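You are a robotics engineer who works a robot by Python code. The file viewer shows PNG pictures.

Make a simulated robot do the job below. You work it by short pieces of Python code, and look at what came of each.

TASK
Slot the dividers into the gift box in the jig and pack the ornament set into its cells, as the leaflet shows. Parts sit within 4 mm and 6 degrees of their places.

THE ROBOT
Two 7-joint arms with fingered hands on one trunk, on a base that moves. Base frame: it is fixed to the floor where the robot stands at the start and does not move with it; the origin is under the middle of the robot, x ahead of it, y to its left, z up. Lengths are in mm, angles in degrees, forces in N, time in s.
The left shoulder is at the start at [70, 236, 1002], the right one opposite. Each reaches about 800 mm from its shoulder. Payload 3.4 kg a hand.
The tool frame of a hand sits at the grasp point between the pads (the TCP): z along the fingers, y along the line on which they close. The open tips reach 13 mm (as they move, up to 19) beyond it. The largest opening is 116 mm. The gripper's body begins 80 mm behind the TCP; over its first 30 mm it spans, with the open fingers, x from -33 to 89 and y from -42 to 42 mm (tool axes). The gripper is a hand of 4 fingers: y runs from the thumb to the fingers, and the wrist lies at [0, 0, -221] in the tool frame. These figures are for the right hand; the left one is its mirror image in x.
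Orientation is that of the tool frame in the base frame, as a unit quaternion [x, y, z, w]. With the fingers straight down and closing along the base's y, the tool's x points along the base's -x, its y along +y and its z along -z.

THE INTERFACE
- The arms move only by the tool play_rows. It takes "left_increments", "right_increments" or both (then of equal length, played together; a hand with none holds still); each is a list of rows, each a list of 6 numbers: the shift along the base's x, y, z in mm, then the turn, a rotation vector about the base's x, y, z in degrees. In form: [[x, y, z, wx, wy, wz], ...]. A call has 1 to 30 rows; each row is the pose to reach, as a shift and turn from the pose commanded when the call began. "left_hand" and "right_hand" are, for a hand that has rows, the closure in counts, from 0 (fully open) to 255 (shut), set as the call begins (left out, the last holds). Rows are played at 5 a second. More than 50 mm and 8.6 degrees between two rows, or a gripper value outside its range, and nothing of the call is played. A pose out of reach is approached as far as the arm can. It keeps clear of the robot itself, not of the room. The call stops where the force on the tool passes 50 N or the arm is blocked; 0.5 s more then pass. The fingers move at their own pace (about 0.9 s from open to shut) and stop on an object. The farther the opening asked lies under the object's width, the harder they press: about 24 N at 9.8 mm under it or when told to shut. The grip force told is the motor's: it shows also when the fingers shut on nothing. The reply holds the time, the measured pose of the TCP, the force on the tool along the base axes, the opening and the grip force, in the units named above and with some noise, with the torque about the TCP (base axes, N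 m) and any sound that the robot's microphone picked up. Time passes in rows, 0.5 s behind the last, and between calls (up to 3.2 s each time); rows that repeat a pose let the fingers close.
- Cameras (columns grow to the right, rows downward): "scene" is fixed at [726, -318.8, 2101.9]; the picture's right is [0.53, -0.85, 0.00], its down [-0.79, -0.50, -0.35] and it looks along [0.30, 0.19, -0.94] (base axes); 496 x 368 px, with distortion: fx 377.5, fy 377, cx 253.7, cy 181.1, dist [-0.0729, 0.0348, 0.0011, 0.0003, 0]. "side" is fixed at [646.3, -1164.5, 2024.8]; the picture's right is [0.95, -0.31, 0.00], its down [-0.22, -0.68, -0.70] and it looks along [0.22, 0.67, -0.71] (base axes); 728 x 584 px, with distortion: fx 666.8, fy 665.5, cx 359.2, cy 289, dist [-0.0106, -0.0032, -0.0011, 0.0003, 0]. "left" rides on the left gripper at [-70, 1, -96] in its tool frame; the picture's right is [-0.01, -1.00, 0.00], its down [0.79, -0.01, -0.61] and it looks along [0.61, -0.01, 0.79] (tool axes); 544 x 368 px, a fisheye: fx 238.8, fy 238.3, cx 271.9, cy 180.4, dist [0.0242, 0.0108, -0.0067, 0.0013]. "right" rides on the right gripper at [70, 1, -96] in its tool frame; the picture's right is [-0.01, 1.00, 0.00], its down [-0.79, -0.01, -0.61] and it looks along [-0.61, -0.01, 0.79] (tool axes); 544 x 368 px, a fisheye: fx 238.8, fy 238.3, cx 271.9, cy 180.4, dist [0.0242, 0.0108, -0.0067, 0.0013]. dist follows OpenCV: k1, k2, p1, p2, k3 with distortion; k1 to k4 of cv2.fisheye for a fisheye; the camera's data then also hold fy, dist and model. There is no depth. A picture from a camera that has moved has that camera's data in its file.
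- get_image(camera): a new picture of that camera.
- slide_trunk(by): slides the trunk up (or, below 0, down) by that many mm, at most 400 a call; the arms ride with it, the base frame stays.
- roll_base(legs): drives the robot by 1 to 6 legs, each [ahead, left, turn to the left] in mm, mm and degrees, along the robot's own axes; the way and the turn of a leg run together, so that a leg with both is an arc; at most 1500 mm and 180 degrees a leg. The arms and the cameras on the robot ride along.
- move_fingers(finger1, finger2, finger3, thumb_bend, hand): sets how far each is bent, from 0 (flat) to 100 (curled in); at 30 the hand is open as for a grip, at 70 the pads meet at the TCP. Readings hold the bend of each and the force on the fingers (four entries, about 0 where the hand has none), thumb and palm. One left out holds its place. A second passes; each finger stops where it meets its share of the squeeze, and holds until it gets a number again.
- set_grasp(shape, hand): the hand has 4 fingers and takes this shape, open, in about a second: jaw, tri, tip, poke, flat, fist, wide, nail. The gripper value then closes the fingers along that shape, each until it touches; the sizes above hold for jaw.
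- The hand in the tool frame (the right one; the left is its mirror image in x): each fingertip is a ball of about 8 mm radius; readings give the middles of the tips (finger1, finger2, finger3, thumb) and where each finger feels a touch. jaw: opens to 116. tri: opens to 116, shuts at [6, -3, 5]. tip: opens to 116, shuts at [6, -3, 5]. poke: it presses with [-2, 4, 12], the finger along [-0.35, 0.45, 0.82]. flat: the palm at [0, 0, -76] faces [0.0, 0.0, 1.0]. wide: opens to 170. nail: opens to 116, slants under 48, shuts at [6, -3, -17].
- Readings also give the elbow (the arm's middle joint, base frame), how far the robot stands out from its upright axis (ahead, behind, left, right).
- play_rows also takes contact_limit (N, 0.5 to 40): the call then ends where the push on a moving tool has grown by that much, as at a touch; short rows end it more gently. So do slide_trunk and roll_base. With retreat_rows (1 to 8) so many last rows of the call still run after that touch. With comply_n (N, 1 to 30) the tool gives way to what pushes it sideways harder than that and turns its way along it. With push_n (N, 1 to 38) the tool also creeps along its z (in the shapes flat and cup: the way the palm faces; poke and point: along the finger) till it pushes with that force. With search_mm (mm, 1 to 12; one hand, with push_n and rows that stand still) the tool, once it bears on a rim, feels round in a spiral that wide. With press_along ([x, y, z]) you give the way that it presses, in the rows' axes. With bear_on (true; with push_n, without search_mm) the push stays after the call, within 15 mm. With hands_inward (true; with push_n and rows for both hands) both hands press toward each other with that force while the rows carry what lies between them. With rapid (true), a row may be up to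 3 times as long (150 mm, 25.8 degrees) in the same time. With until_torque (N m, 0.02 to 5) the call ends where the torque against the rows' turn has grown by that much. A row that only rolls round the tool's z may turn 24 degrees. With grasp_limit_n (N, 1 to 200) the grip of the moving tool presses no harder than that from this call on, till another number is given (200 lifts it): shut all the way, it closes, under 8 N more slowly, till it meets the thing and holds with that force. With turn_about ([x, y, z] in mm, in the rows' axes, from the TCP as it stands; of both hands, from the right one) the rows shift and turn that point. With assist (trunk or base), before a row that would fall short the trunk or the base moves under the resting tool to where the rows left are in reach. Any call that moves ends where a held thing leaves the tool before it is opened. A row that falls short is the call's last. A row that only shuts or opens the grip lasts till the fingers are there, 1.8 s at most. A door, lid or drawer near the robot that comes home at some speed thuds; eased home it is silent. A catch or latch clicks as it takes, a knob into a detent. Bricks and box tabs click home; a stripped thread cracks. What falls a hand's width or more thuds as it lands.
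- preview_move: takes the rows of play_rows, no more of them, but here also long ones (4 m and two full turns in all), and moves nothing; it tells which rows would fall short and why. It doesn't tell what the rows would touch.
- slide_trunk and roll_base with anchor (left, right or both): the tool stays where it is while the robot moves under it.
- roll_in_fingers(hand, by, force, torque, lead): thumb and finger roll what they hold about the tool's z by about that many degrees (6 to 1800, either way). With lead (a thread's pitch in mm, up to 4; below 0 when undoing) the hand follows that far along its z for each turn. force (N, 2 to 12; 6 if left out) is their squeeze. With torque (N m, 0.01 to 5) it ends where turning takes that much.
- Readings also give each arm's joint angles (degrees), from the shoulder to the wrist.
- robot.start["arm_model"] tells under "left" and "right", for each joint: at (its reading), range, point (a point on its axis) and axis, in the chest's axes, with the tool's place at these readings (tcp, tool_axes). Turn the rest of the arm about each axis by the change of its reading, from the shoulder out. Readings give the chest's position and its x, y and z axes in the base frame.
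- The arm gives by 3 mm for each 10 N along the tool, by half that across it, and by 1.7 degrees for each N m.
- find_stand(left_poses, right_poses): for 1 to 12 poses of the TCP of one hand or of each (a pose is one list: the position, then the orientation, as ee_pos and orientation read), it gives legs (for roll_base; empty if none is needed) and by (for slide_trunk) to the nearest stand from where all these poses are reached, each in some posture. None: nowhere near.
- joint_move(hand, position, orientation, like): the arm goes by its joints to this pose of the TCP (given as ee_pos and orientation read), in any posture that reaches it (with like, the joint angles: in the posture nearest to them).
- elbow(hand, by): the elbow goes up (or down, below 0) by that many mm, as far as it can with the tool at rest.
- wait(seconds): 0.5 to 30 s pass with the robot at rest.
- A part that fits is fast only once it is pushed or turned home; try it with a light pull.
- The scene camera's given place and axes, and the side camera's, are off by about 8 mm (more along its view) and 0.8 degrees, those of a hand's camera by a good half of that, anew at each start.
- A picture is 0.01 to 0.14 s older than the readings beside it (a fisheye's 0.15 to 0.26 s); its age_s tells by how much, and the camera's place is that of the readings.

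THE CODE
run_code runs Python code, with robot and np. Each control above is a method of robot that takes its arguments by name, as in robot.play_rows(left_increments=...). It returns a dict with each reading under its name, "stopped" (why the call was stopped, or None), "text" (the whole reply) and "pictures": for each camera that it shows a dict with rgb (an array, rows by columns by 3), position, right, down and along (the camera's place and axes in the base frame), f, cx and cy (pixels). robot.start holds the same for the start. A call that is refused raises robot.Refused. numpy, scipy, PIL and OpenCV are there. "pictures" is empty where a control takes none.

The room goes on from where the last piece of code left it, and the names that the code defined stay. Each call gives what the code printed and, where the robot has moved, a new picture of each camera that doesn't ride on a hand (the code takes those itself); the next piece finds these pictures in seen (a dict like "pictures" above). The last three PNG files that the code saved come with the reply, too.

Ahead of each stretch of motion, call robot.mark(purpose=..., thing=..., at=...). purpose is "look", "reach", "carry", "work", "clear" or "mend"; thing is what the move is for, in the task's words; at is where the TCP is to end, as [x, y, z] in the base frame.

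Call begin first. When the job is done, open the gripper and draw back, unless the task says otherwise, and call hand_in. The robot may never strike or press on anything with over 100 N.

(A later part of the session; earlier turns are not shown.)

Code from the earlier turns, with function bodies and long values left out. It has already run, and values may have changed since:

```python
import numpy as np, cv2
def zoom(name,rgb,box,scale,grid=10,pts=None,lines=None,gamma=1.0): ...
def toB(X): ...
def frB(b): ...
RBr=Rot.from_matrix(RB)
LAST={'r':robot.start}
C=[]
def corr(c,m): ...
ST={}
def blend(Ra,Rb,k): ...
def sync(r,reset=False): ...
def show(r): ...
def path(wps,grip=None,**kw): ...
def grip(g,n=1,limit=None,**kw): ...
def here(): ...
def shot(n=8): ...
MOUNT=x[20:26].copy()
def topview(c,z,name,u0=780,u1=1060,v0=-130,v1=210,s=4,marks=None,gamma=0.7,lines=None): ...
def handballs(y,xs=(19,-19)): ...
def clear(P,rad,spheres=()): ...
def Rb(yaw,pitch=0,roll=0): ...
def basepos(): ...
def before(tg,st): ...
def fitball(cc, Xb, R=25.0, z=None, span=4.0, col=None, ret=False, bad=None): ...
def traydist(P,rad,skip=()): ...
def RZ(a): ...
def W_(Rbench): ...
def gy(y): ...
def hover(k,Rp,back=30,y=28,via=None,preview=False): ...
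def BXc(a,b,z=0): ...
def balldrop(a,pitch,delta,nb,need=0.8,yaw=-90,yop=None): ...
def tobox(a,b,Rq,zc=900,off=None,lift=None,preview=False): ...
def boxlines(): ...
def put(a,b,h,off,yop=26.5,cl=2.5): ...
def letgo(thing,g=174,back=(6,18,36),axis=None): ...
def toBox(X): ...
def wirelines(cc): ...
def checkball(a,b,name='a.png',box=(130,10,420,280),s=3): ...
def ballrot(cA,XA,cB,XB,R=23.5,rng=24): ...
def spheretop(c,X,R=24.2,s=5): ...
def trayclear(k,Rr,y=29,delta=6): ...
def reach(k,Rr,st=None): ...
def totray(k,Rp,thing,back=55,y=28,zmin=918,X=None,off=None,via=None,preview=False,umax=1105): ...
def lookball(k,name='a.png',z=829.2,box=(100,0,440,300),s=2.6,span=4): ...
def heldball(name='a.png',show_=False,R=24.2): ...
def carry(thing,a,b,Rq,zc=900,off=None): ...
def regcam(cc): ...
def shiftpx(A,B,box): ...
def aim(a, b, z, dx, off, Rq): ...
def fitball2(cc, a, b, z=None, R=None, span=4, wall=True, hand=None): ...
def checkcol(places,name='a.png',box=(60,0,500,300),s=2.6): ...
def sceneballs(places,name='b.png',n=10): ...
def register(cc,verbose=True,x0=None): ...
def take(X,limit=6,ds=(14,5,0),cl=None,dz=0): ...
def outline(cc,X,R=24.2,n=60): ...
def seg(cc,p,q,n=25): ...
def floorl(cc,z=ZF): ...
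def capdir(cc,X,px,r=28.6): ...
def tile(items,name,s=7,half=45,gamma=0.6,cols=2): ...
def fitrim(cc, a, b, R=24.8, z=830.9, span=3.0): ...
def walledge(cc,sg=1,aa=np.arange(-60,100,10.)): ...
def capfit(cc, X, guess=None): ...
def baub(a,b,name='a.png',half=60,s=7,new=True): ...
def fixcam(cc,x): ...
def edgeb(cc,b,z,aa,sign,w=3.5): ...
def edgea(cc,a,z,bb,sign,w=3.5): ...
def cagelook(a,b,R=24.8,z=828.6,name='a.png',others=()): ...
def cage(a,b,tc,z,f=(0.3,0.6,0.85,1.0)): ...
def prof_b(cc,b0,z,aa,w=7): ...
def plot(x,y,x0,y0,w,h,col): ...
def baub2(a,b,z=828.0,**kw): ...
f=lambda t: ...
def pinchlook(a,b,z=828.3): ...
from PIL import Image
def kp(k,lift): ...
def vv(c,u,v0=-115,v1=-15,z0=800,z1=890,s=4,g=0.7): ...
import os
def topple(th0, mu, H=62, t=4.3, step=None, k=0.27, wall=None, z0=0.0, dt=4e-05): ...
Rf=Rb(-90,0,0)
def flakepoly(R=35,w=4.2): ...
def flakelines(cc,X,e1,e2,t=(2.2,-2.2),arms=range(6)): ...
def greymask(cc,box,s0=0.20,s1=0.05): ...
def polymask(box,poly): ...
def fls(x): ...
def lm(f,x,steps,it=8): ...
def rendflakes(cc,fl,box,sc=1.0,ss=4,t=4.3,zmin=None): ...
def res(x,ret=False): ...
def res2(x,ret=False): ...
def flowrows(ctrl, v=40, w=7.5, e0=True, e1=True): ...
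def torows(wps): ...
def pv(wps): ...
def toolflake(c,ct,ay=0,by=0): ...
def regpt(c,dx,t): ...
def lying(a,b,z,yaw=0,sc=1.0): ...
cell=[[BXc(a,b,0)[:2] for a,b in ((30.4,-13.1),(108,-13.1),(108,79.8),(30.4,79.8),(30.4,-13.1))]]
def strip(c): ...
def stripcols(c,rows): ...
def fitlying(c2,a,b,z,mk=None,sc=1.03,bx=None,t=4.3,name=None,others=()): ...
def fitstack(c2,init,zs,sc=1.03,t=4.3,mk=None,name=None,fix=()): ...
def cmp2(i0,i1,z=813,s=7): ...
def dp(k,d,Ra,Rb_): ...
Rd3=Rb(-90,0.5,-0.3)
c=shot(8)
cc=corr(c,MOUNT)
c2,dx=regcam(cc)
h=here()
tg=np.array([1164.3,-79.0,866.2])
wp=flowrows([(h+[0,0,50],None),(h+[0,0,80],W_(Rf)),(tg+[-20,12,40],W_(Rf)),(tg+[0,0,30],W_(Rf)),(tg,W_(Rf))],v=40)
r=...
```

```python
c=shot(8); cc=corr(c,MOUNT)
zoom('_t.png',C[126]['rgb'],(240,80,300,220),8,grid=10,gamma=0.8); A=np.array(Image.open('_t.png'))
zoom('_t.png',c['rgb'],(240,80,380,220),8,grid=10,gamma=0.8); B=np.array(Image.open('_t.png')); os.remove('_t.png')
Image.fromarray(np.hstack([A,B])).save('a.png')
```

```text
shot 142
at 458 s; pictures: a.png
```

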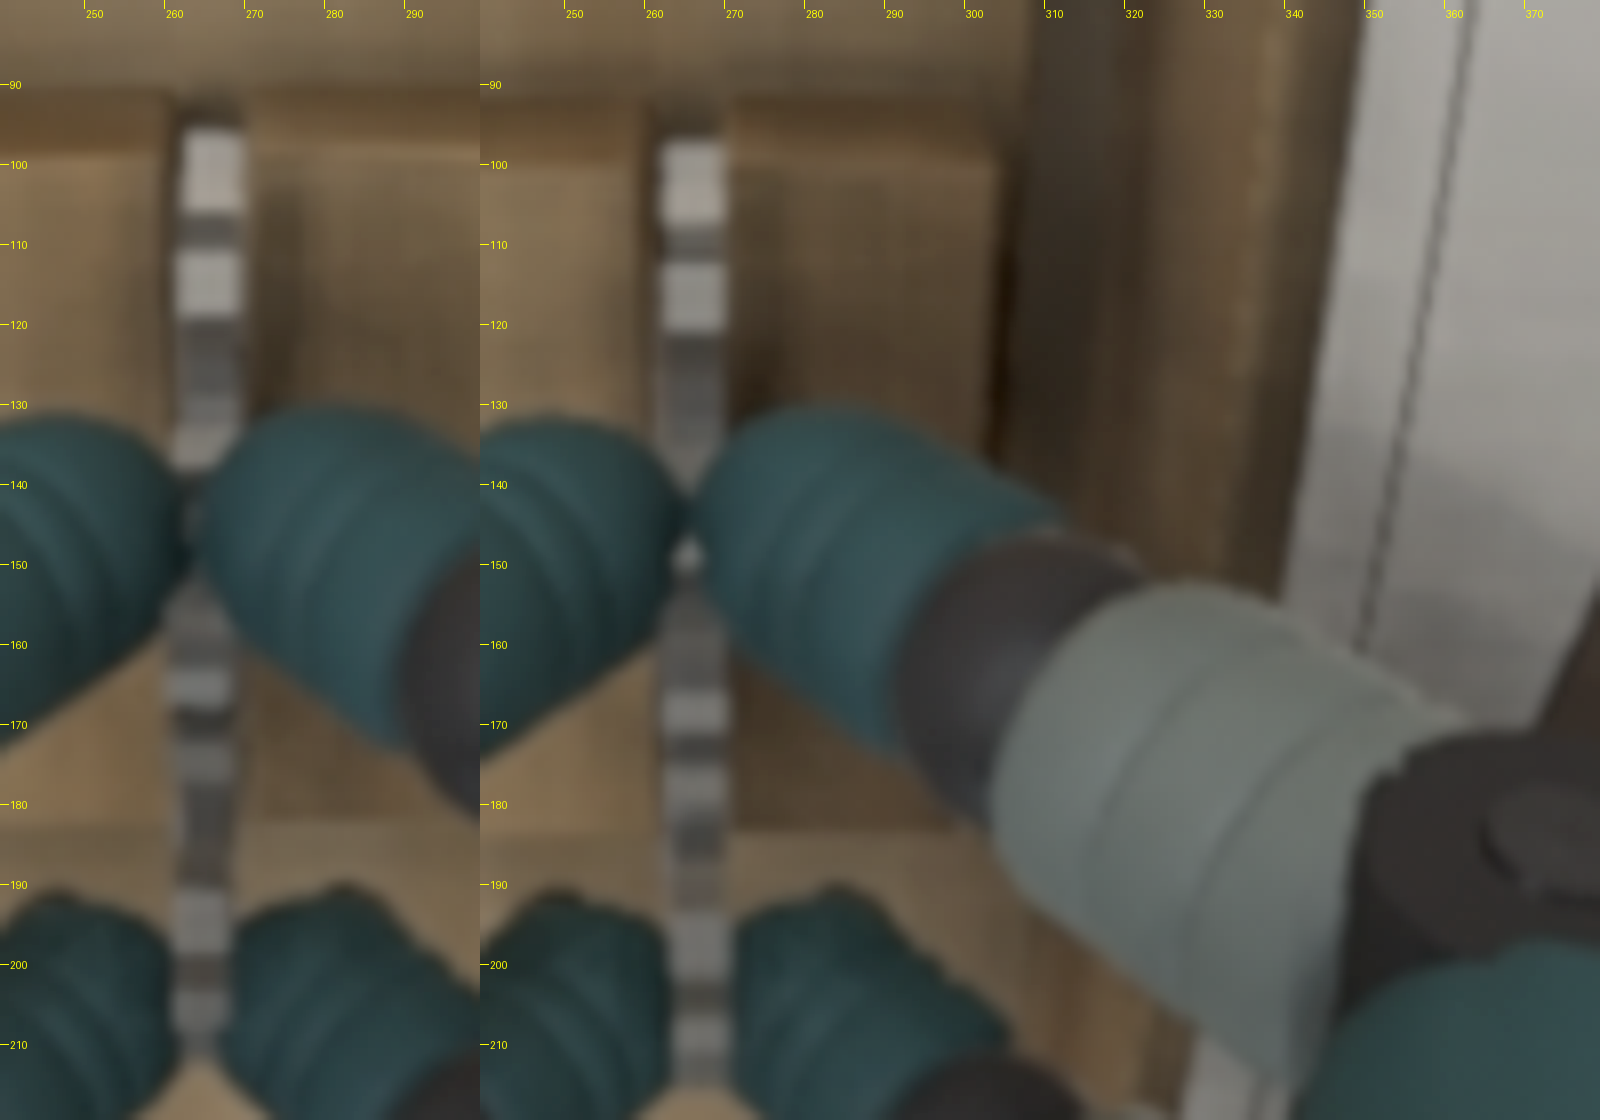

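```python
DXB=np.array([-1.2,0.4,0.5]); piv=np.array([-1.0,1.3,57.8]); Rl=RZ(0.8)*Rb(-90,-9,0)
tg=BXc(39,33.3,822)+DXB-Rl.apply(piv); h=here(); fin=BXc(37,33.3,814)+DXB-Rl.apply(piv)
wp=flowrows([(h+[0,0,40],None),(h+[-3,0,76],None),(tg+[12,-8,62],blend(W_(Rf),W_(Rl),0.85)),(tg+[3,0,40],W_(Rl)),(tg,W_(Rl))],v=36)
print([toBox(p_+(RBr.inv()*R_).apply(piv)-DXB).round(0).tolist() for p_,R_ in wp]); pv(wp)
robot.mark(purpose='carry',thing='snowflake',at=frB(fin).tolist())
r=path(wp); print(r.get('right_touch'))
```

```text
[[250.0, -120.0, 820.0], [250.0, -120.0, 847.0], [238.0, -113.0, 875.0], [209.0, -91.0, 881.0], [180.0, -69.0, 883.0], [150.0, -48.0, 884.0], [121.0, -26.0, 883.0], [91.0, -4.0, 882.0], [62.0, 18.0, 879.0], [43.0, 32.0, 857.0], [40.0, 33.0, 833.0], [39.0, 33.0, 822.0]]
12 every row is in reach
t 461.7 stop None | est [963.2  75.9 880.2] [-89.24, -9.14, -0.2] meas [963.7  76.2 880.4] F [0.1 0.4 0.6] M [-0.01, 0.02, -0.02] gap 0.1 grip 8.8 ff [8.0, 7.5, 7.3, 0.1, 8.0, 0.0]
   tips [[19.2, 8.5, 4.6], [-19.4, 7.6, 3.8], [-18.4, -6.9, 3.9], [19.4, -6.7, 4.3]] q [61.5, 50.9, -58.1, 87.0, 80.6, -100.1, 74.9] chest 1146.4 base [410.8 -67.9] 44.3
[[18.6, 2.9, 5.4], [-18.3, 2.2, 4.5], [-19.3, -2.3, 3.6], [18.5, -0.5, 5.4]]
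at 462 s; pictures: scene, side
```

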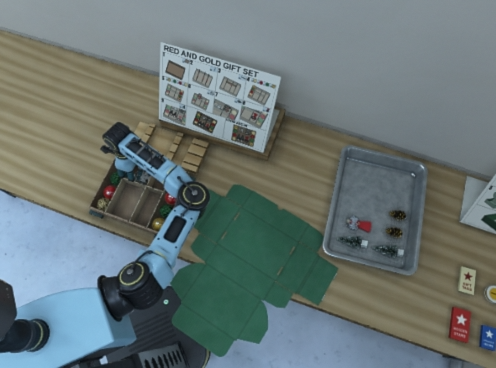

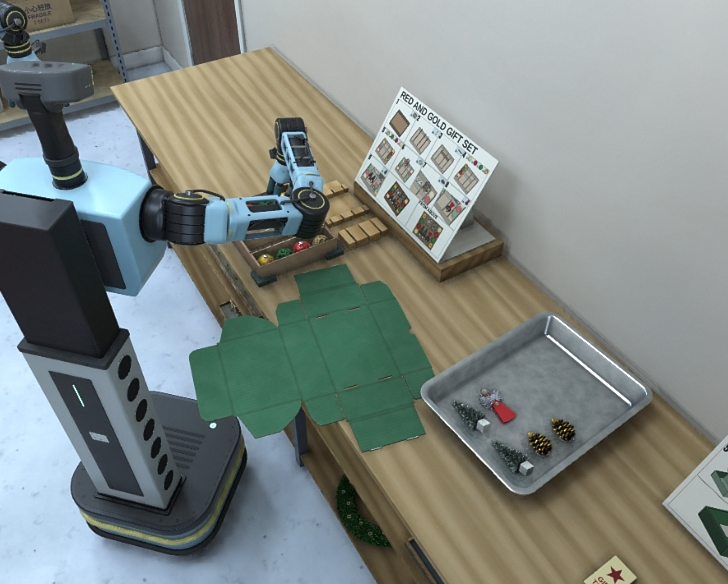

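```python
c=shot(8); cc=corr(c,MOUNT); c2,dx=regcam(cc); pn=regpt(c,dx,piv); print('pivot now',pn)
print('cols',stripcols(c,[(99,105),(114,119),(194,200),(207,211)]))
P2=fitstack(c2,[(72,33.8,0),(67.2,33.2,1.5)],[807.0,811.3],mk=[[(272,88),(385,97),(385,175),(345,170),(330,152),(300,133),(272,126)]],name='b.png')
L=wirelines(c2)+flakelines(c2,*lying(*P2[1,:2],813.4,P2[1,2],1.03),t=(0,))
zoom('a.png',cc['rgb'],(220,60,390,220),7,grid=10,gamma=0.7,lines=L)
```

```text
shot 143
   register: da,db,dyaw,dz [-0.28, -0.57, -0.04, 1.29] {'a-108': (50, -0.2), 'a29': (20, 0.9), 'a108': (26, -0.3), 'b-14': (15, -0.3), 'b81': (49, 0.0)}
pivot now [ 38.9  34.9 821.7]
cols [266.3 266.4 267.  267.3]
   flakes [[72.6, 34.5, 0.6], [68.0, 33.8, 1.8]] rms 9.67
at 462 s; pictures: b.png, a.png
```

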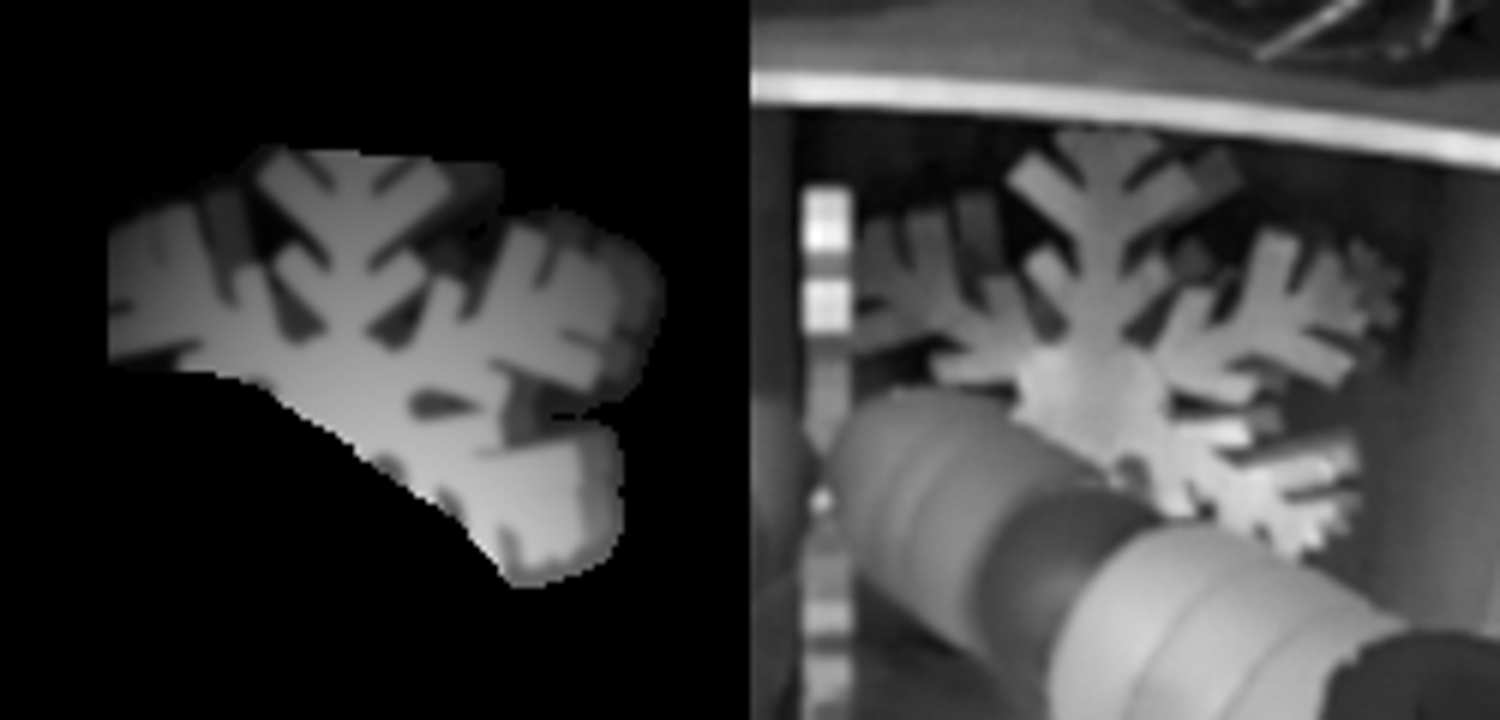

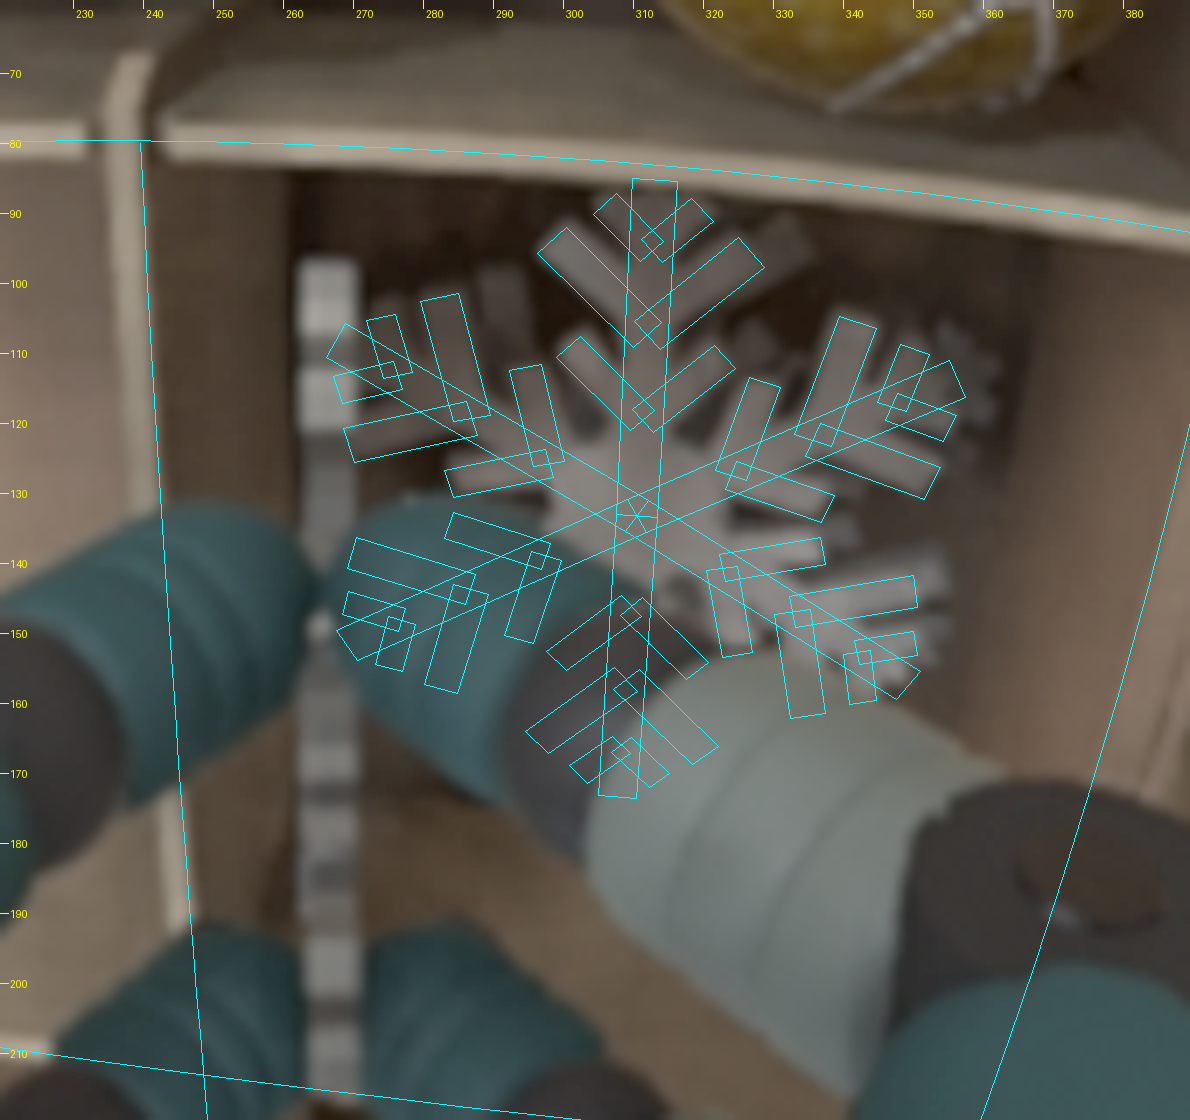

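```python
piv=np.array([-1.0,1.5,57.8]); pn=regpt(c,dx,piv); d=np.array([38.2,33.9,814.2])-pn; print(pn,d); h=here(); P0=h+Rl.apply(piv); Rl2=RZ(0.7)*Rl
r=path([(P0+d*np.array([min(1,k*1.6),min(1,k*1.6),k])-Rl2.apply(piv),W_(Rl2)) for k in (0.35,0.75,1.0)],contact_limit=4)
```

```text
[ 39.1  34.9 821.6] [-0.9 -1.  -7.4]
t 462.8 stop None | est [962.5  73.6 872.6] [-88.21, -9.06, -0.46] meas [962.9  73.1 872.7] F [ 0.7 -0.7 -0.7] M [-0.01, 0.01, 0.0] gap 0.1 grip 7.9 ff [7.9, 7.5, 7.2, 0.0, 8.0, 0.1]
   tips [[19.2, 8.5, 4.6], [-19.4, 7.6, 3.8], [-18.4, -6.9, 3.9], [19.4, -6.7, 4.3]] q [60.5, 51.3, -58.4, 87.2, 80.3, -99.3, 73.6] chest 1146.4 base [410.8 -67.9] 44.3
at 463 s; pictures: scene, side
```

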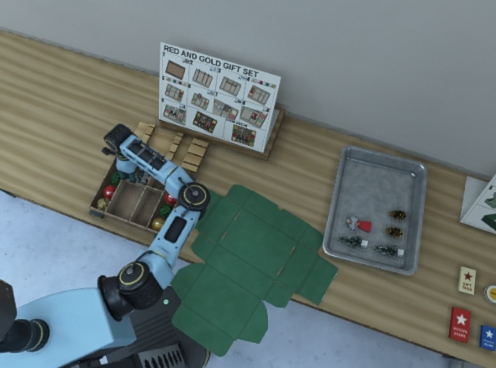

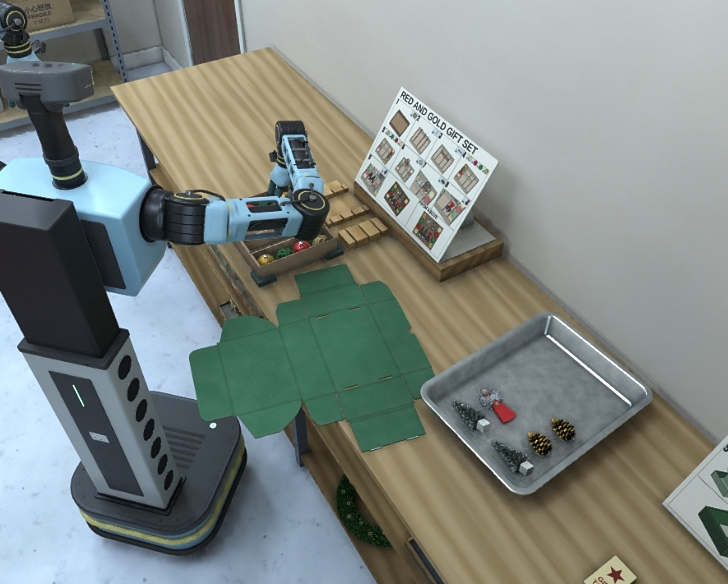

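```python
def footlook():
    c=shot(8); cc=corr(c,MOUNT); c2,dx=regcam(cc); pn=regpt(c,dx,piv); print('pivot now',pn)
    P=fitstack(c2,[(72.4,34.3,0.5),(67.8,33.8,1.8)],[807.0,811.3],mk=[[(272,92),(390,100),(390,175),(345,170),(330,152),(300,133),(272,126)]])
    print('foot inside the edge by',pn[0]-(P[1,0]-32.2),'side',pn[1]-P[1,1])
    zoom('a.png',cc['rgb'],(240,80,340,160),10,grid=10,gamma=0.6,lines=wirelines(c2)+flakelines(c2,*lying(*P[1,:2],813.4,P[1,2],1.03),t=(0,)))
    return c,c2,dx,pn,P
c,c2,dx,pn,P2=footlook()
```

```text
shot 144
   register: da,db,dyaw,dz [0.3, 0.12, -0.2, 0.28] {'a-108': (50, -0.2), 'a29': (20, 1.2), 'a108': (25, -0.3), 'b-14': (13, -0.5), 'b81': (49, -0.0)}
pivot now [ 37.9  31.7 815. ]
   flakes [[72.5, 34.5, 0.2], [67.9, 33.7, 1.5]] rms 9.87
foot inside the edge by 2.2362711203182215 side -1.97642500343035
at 463 s; pictures: a.png
```

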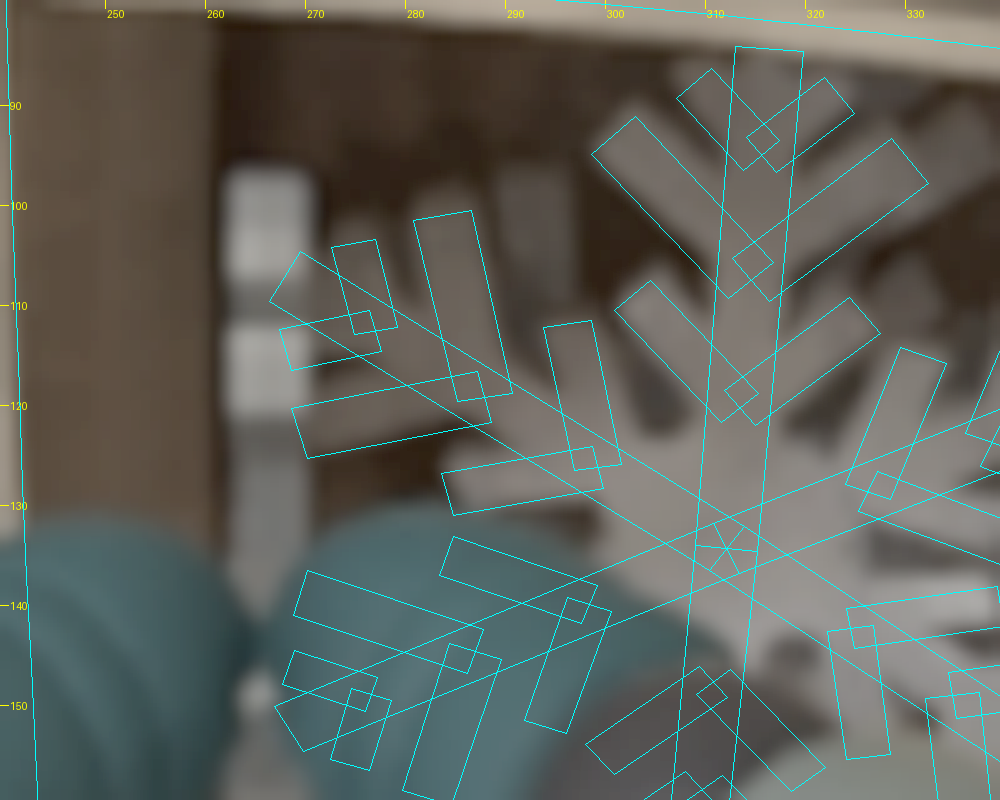

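```python
h=here(); d=np.array([0.2,2.0,-1.6])
r=path([(h+d*np.array([0.8,0.8,0.2]),W_(Rl2)),(h+d,W_(Rl2))])
```

```text
t 463.4 stop None | est [961.7  75.6 871.6] [-88.23, -9.03, -0.44] meas [961.5  75.4 871.9] F [ 0.1 -0.  -0.1] M [0.0, 0.01, 0.05] gap 0.1 grip 8.3 ff [7.9, 7.4, 7.3, 0.1, 8.0, 0.1]
   tips [[19.2, 8.5, 4.6], [-19.4, 7.6, 3.8], [-18.4, -6.9, 3.9], [19.4, -6.7, 4.3]] q [60.5, 51.0, -58.4, 87.1, 80.2, -99.3, 73.7] chest 1146.4 base [410.8 -67.9] 44.3
at 463 s; pictures: scene, side
```

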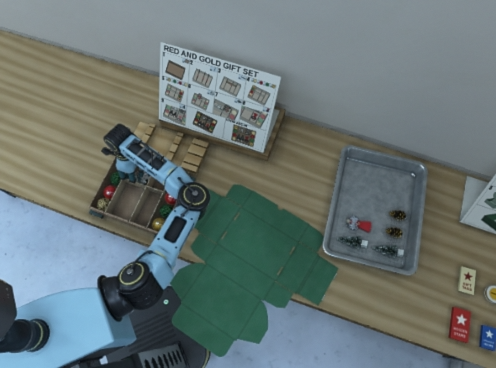

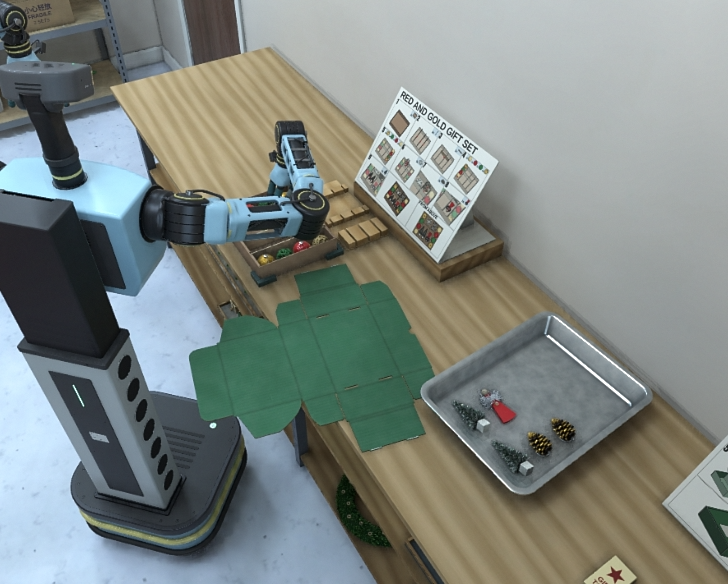

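```python
c,c2,dx,pn,P2=footlook()
```

```text
shot 145
   register: da,db,dyaw,dz [-0.44, 1.08, -0.19, -0.1] {'a-108': (49, -0.0), 'a29': (20, 1.2), 'a108': (25, -0.2), 'b-14': (10, -0.3), 'b81': (49, 0.0)}
pivot now [ 37.9  32.8 814.4]
   flakes [[72.6, 34.5, 0.4], [67.9, 33.7, 1.3]] rms 9.15
foot inside the edge by 2.156073753767231 side -0.9755912921688505
at 463 s; pictures: a.png
```

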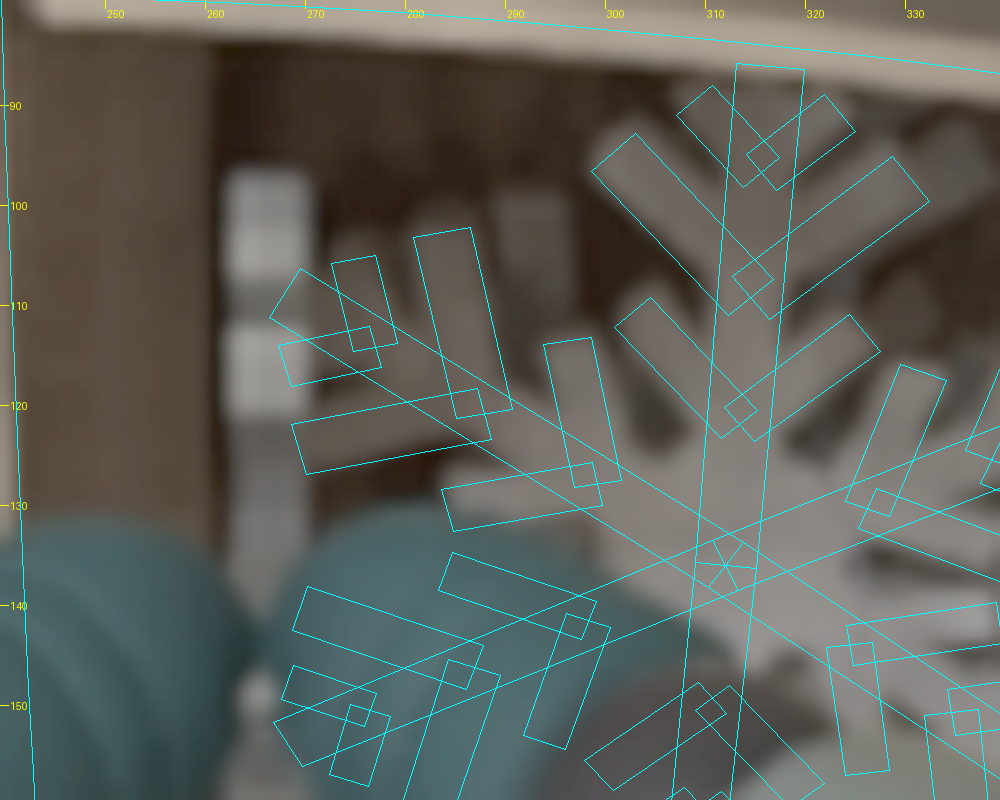

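```python
h=here(); end=BXc(80,2,900)
r=path([(h+[0.7,0.9,-1.2],ST['cR'])]); h=here()
robot.mark(purpose='clear',thing='snowflake',at=frB(end).tolist())
wp=[(h,ST['cR'])]*2+flowrows([(h+[-2.5,0,20],None),(h+[-1,-1,29],blend(W_(Rl2),W_(Rf),0.2)),(end,W_(Rf))],v=20)
print([np.round(p-h,1).tolist() for p,_ in wp])
r=path(wp,grip=gy(13))
```

```text
t 464.1 stop None | est [962.7  76.5 870.5] [-88.19, -9.08, -0.44] meas [962.6  76.4 870.7] F [-1.3 -0.1  0.5] M [-0.01, 0.01, 0.03] gap 0.1 grip 7.6 ff [8.0, 7.5, 7.5, 0.2, 8.2, 0.0]
   tips [[19.2, 8.5, 4.6], [-19.4, 7.6, 3.8], [-18.4, -6.9, 3.9], [19.4, -6.7, 4.3]] q [60.6, 50.7, -58.5, 86.5, 80.0, -99.2, 73.4] chest 1146.4 base [410.8 -67.9] 44.3
[[0.0, 0.0, 0.0], [0.0, 0.0, 0.0], [-0.8, -0.0, 6.3], [-1.9, -0.2, 19.9], [7.6, -9.2, 28.1], [20.7, -21.7, 29.3], [30.0, -30.5, 29.7], [33.9, -34.2, 29.8]]
t 467.1 stop None | est [996.5  43.2 900.3] [-90.04, 0.12, 0.22] meas [996.4  43.6 900.4] F [ 1.   0.3 -0.7] M [-0.03, -0.0, 0.01] gap 9.2 grip 0.0 ff [0.0, 0.0, 0.0, 0.0, 0.1, 0.0]
   tips [[19.0, 12.9, 5.1], [-19.5, 13.3, 5.3], [-19.3, -13.0, 5.1], [19.7, -13.2, 4.8]] q [61.1, 58.5, -56.6, 94.0, 75.7, -98.6, 74.5] chest 1146.4 base [410.8 -67.9] 44.3
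at 467 s; pictures: scene, side
```

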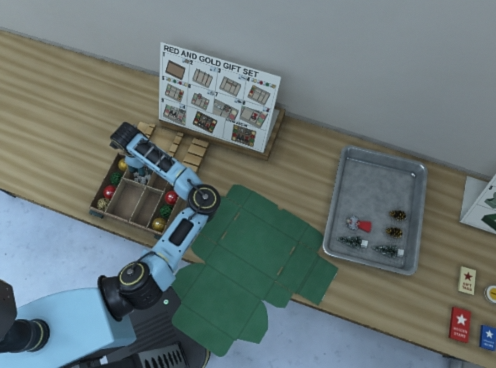

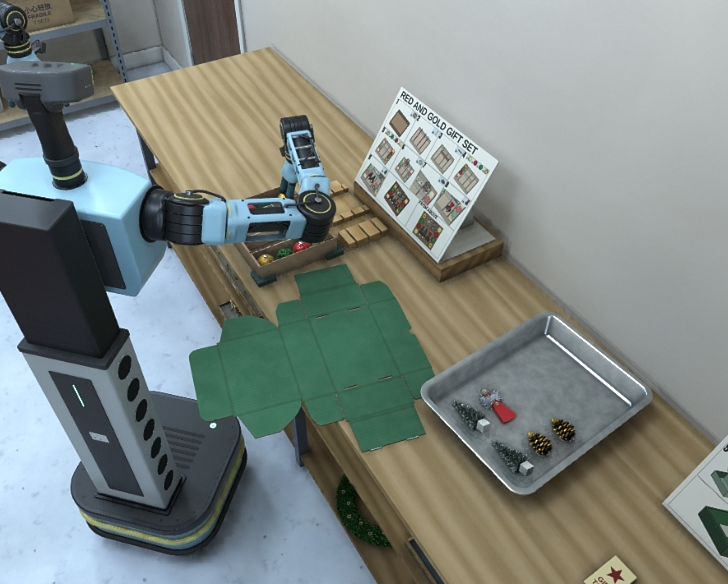

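```python
c=shot(10); cc=corr(c,MOUNT); c2,dx=regcam(cc)
topview(c2,817.7,'a.png',u0=935,u1=1037,v0=18,v1=130,s=9,lines=cell,marks=[(*BXc(69.3,33.4)[:2],)])
P3=fitstack(c2,[(72.3,34.2,0.4),(67.7,33.5,1.5),(71,33.5,1)],[807.0,811.3,815.6],name='b.png')
```

```text
shot 146
   register: da,db,dyaw,dz [-1.32, -1.43, 0.02, -1.3] {'a-108': (49, -0.2), 'a29': (27, 0.4), 'a108': (33, -1.6), 'b-81': (11, 0.7), 'b-14': (31, 0.2), 'b81': (43, -0.1)}
   flakes [[74.2, 34.3, 2.1], [69.5, 33.6, 1.0], [72.8, 35.1, 2.5]] rms 13.80
at 467 s; pictures: a.png, b.png
```

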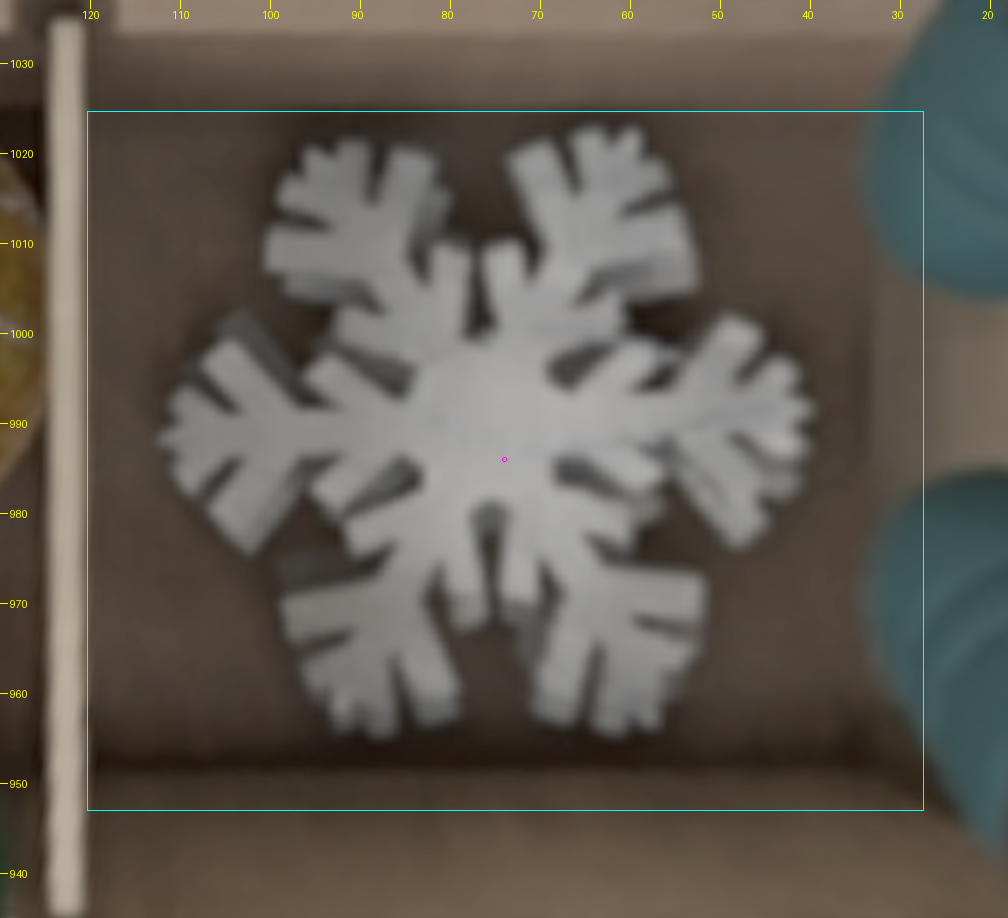

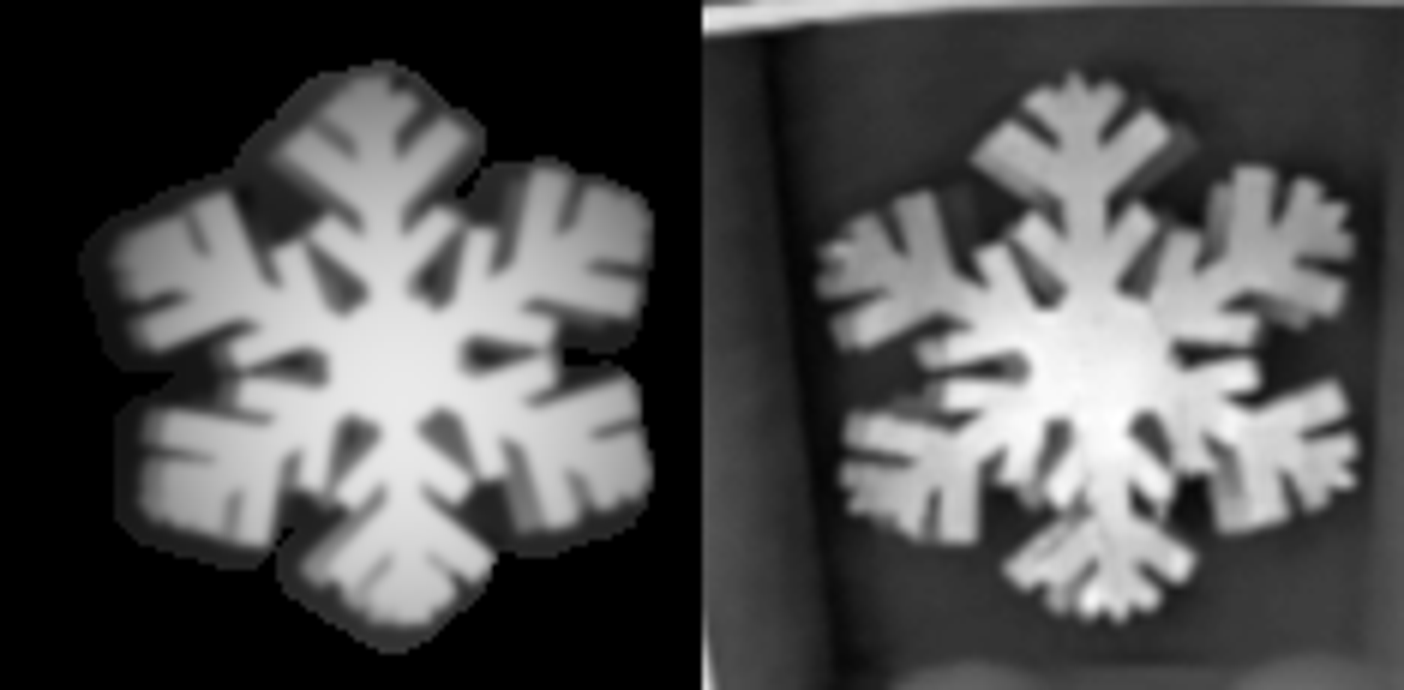

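```python
robot.mark(purpose='mend',thing='snowflake',at=frB(BXc(69.3,33.4,826)).tolist())
r=robot.set_grasp(shape='flat',hand='right'); sync(r); show(r); print(r['right_finger bends'] if 'right_finger bends' in r else [k for k in r])
```

```text
t 468.0 stop None | est [996.4  43.3 900.3] [-90.05, 0.12, 0.16] meas [996.3  43.5 900.4] F [ 0.3 -0.7 -0.3] M [-0.04, -0.0, 0.03] gap 0.3 grip 0.0 ff [0.1, 0.1, 0.0, 0.1, 0.0, 0.1]
   tips [[18.8, 30.6, 15.1], [-19.3, 9.4, 11.6], [-19.2, -10.5, 13.6], [17.6, 19.4, 3.3]] q [61.1, 58.5, -56.6, 94.0, 75.7, -98.6, 74.5] chest 1146.4 base [410.8 -67.9] 44.3
['stopped', 'text', 'clock', 'left_ee_pos', 'left_orientation', 'left_force', 'left_moment', 'left_finger_gap', 'left_gripper_force', 'left_shape', 'left_bend', 'left_finger forces', 'left_fingertips', 'left_joint angles', 'left_elbow', 'right_ee_pos', 'right_orientation', 'right_force', 'right_moment', 'right_finger_gap', 'right_gripper_force', 'right_shape', 'right_bend', 'right_finger forces', 'right_fingertips', 'right_joint angles', 'right_elbow', 'trunk travel left (down, up)', 'robot x, y, heading', 'stands out', 'chest position', 'chest axes', 'pictures']
at 468 s; pictures: scene, side
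```

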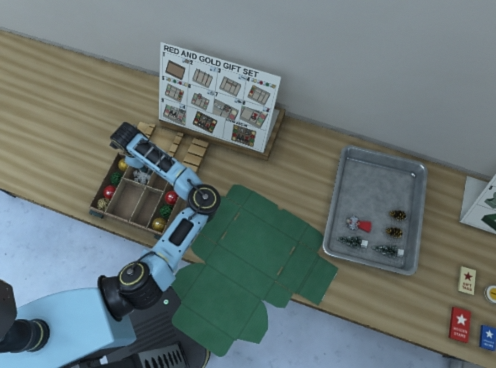

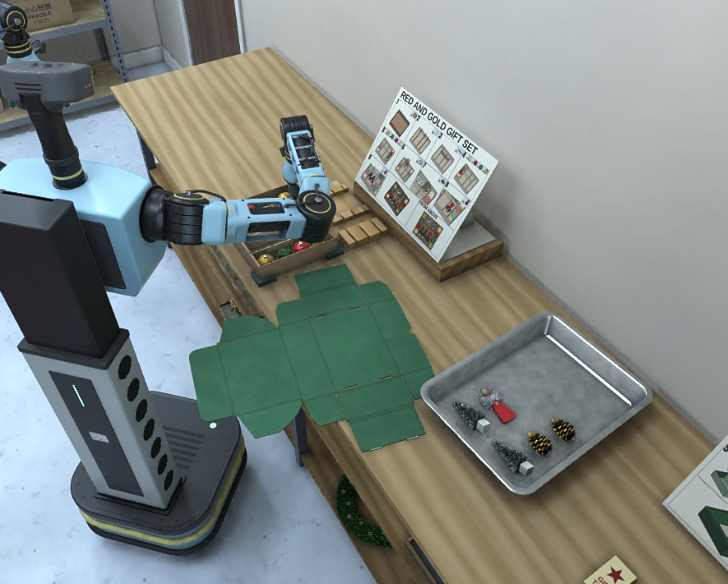

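```python
c=shot(6); Image.fromarray(c['rgb']).resize((1088,736),Image.LANCZOS).save('a.png'); print(LAST['r']['text'])
```

```text
shot 147
clock: 468.0
left_ee_pos: [352.4, 564.0, 1144.3]
left_orientation: [-0.483, 0.876, -0.001, -0.001]
left_force: [-1.0, 0.9, -0.1]
left_moment: [0.01, -0.01, 0.0]
left_finger_gap: 115.8
left_gripper_force: 0.0
left_shape: jaw
left_bend: [30.0, 30.0, 30.0, 30.0]
left_finger forces: [0.0, 0.0, 0.0, 0.1, 0.0, 0.0]
left_fingertips: [[-19.2, 65.9, 5.2], [18.5, 65.7, 5.0], [18.7, -67.0, 5.2], [-19.0, -66.0, 5.7]]
left_joint angles: [-11.0, 131.3, 25.5, 97.3, -48.5, 93.5, -67.8]
left_elbow: [116.8, 369.8, 1330.2]
right_ee_pos: [959.1, 271.8, 901.0]
right_orientation: [0.621, 0.784, 0.002, 0.0]
right_force: [0.5, -0.6, -0.3]
right_moment: [-0.04, -0.01, 0.03]
right_finger_gap: 0.3
right_gripper_force: 0.0
right_shape: flat
right_bend: [52.0, 65.0, 63.0, 0.0]
right_finger forces: [0.1, 0.1, 0.0, 0.1, 0.0, 0.1]
right_fingertips: [[18.8, 30.6, 15.1], [-19.3, 9.4, 11.6], [-19.2, -10.5, 13.6], [17.6, 19.4, 3.3]]
right_joint angles: [61.1, 58.5, -56.6, 94.0, 75.7, -98.6, 74.5]
right_elbow: [917.5, -30.4, 1082.6]
trunk travel left (down, up): [-654.0, 286.0]
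robot x, y, heading: [415.4, 28.4, 57.6]
stands out: [573.0, 263.0, 509.0, 530.0]
chest position: [415.6, 28.6, 1146.4]
chest axes: [[0.5343, 0.8453, -0.0024], [-0.8453, 0.5343, 0.0], [0.0013, 0.002, 1.0]]
at 468 s; pictures: a.png
```

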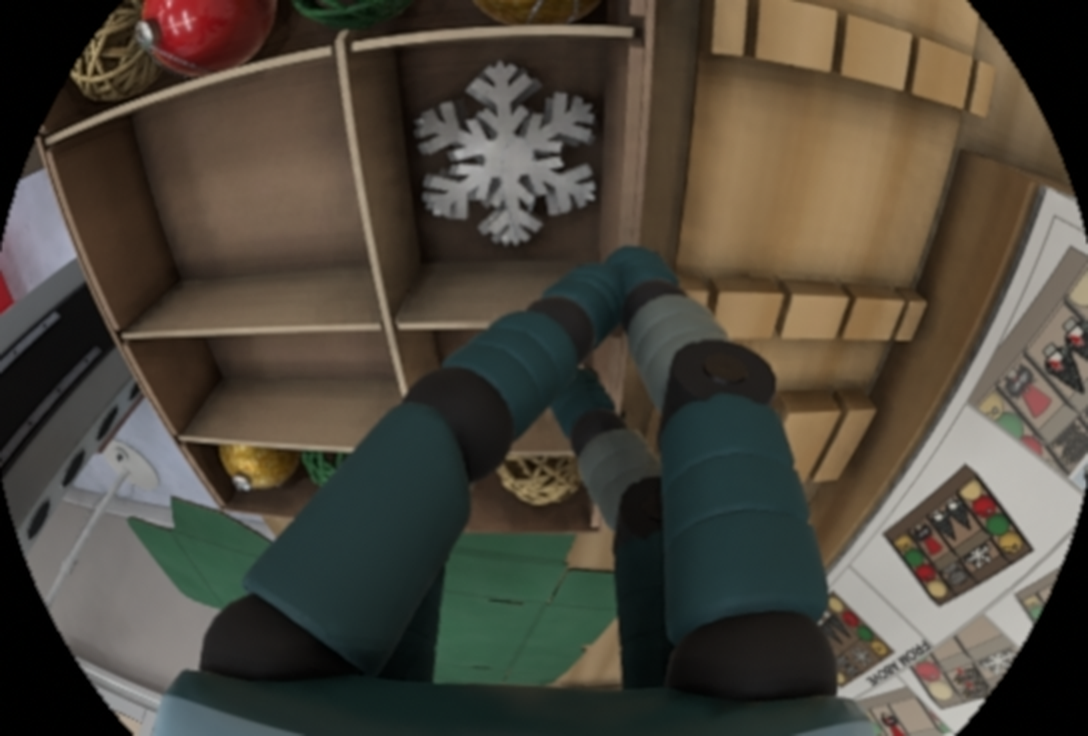

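```python
r=robot.set_grasp(shape='jaw',hand='right'); sync(r); print(r['right_fingertips'])
DXB=np.array([-1.0,0.0,0.3]); Rn=Rb(-90,-1,0); o1=np.array([19,66,5.0])
tg=BXc(92.5,2.3,826)+DXB-Rn.apply(o1); h=here()
wp=flowrows([(tg+[3,1,66],W_(Rn)),(tg+[0,0,45],W_(Rn)),(tg,W_(Rn))],v=26)
HB=handballs(66); print([round(float(clear(toBox(p+Rn.apply(HB[:,:3])-DXB),HB[:,3])),1) for p,_ in wp], [np.round(p-tg).tolist() for p,_ in wp])
print('at the bottom',clear(toBox(tg-[0,0,11]+Rn.apply(HB[:,:3])-DXB)[HB[:,2]<-5],HB[HB[:,2]<-5,3]))
```

```text
[[19.1, 64.0, 5.7], [-19.0, 64.5, 5.7], [-18.7, -64.1, 5.9], [17.9, -63.2, 5.3]]
[34.4, 29.2, 24.8, 13.1, 7.4, 6.4, 5.9] [[47.0, 17.0, 67.0], [31.0, 11.0, 66.0], [10.0, 4.0, 62.0], [1.0, 0.0, 45.0], [0.0, 0.0, 22.0], [0.0, 0.0, 7.0], [0.0, 0.0, 0.0]]
at the bottom 4.295173675759219
at 469 s; pictures: scene, side
```

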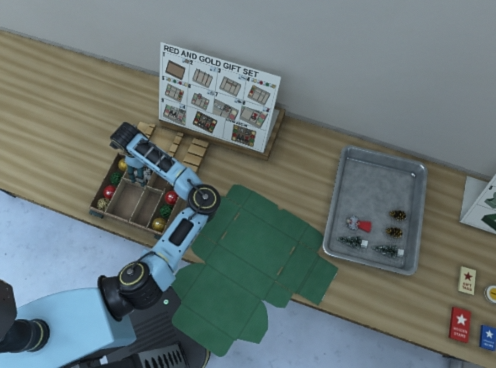

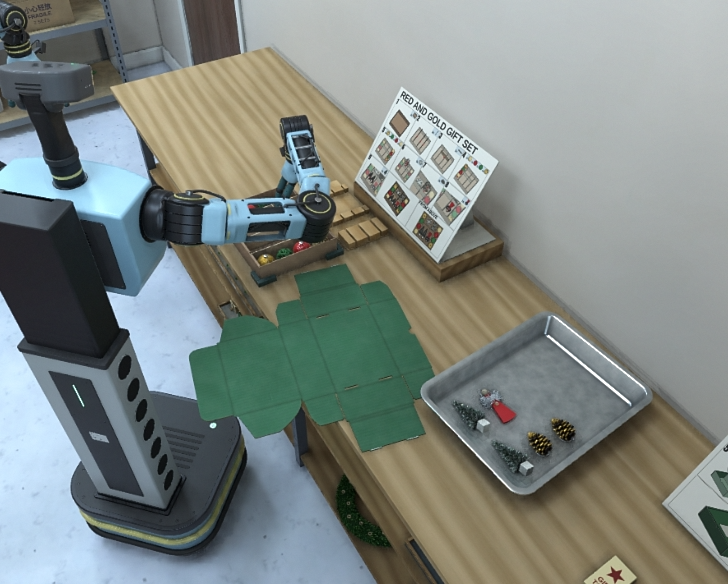

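```python
r=path(wp)
```

```text
t 470.8 stop None | est [942.6  23.  832.9] [-89.99, -0.91, 0.06] meas [942.8  22.6 833.2] F [0.2 0.1 1. ] M [0.02, 0.01, -0.01] gap 115.0 grip 0.1 ff [0.0, 0.0, 0.0, 0.1, 0.0, 0.1]
   tips [[19.0, 65.3, 4.5], [-18.8, 65.7, 5.4], [-19.8, -66.2, 3.7], [17.7, -67.1, 5.2]] q [49.9, 64.3, -58.4, 106.1, 73.7, -89.2, 81.7] chest 1146.4 base [410.8 -67.9] 44.3
at 471 s; pictures: scene, side
```

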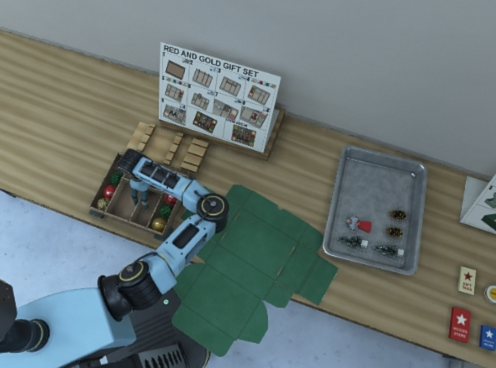

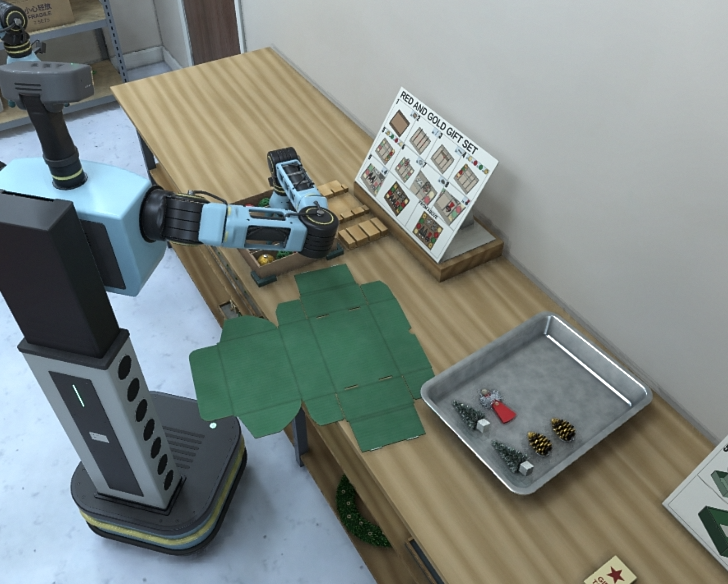

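```python
def stacklook(init,name='a.png',z=815.5):
    c=shot(10); cc=corr(c,MOUNT); c2,dx=regcam(cc); T_=[regpt(c,dx,t) for t in c['tips']]; print('tips',T_,'camera',toBox(toB(c2['position'])))
    print('far wall top',edgea(c2,108,856,[10,30,50,70],1),'cross top',edgea(c2,30.4,853.5,[0,20,40,60],-1),'long',edgeb(c2,-13.1,853.5,[40,55,70],-1),edgeb(c2,79.8,853.5,[45,60,80],1))
    P=fitstack(c2,init,[z-10.5,z-6.3,z-2.1],mk=[[(285,5),(460,5),(460,150),(375,150),(360,128),(335,128),(320,150),(285,150)]],name='b.png',t=4.2)
    topview(c2,z,name,u0=935,u1=1037,v0=18,v1=130,s=9,lines=cell,marks=[(*BXc(69.0,33.4)[:2],),(*BXc(*T_[0][:2])[:2],7)],gamma=0.6)
    return c,c2,dx,T_,P
c,c2,dx,T_,P3=stacklook([(72.8,34.3,0.6),(68.2,33.6,1.2),(71.6,35,2.5)])
```

```text
shot 148
   register: da,db,dyaw,dz [-1.61, 1.91, -0.22, -0.3] {'a-108': (25, -0.9), 'a29': (32, 0.9), 'a108': (23, -0.3), 'b-81': (20, 0.4), 'b-14': (27, -0.1)}
tips [array([ 92.8,  -0.1, 827.7]), array([ 93.4, -37.9, 826.8]), array([-38.5, -39.4, 830.6]), array([-39.5,  -1.9, 829.1])] camera [ 33.   54.6 928.3]
far wall top [ 0.2  0.1 -0.1  nan] cross top [-1.1 -1.1 -1.4  nan] long [0.4 0.5 0.2] [nan nan nan]
   flakes [[72.5, 34.9, -0.4], [68.3, 33.8, 1.1], [72.0, 35.6, 2.9]] rms 15.49
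at 471 s; pictures: a.png
```

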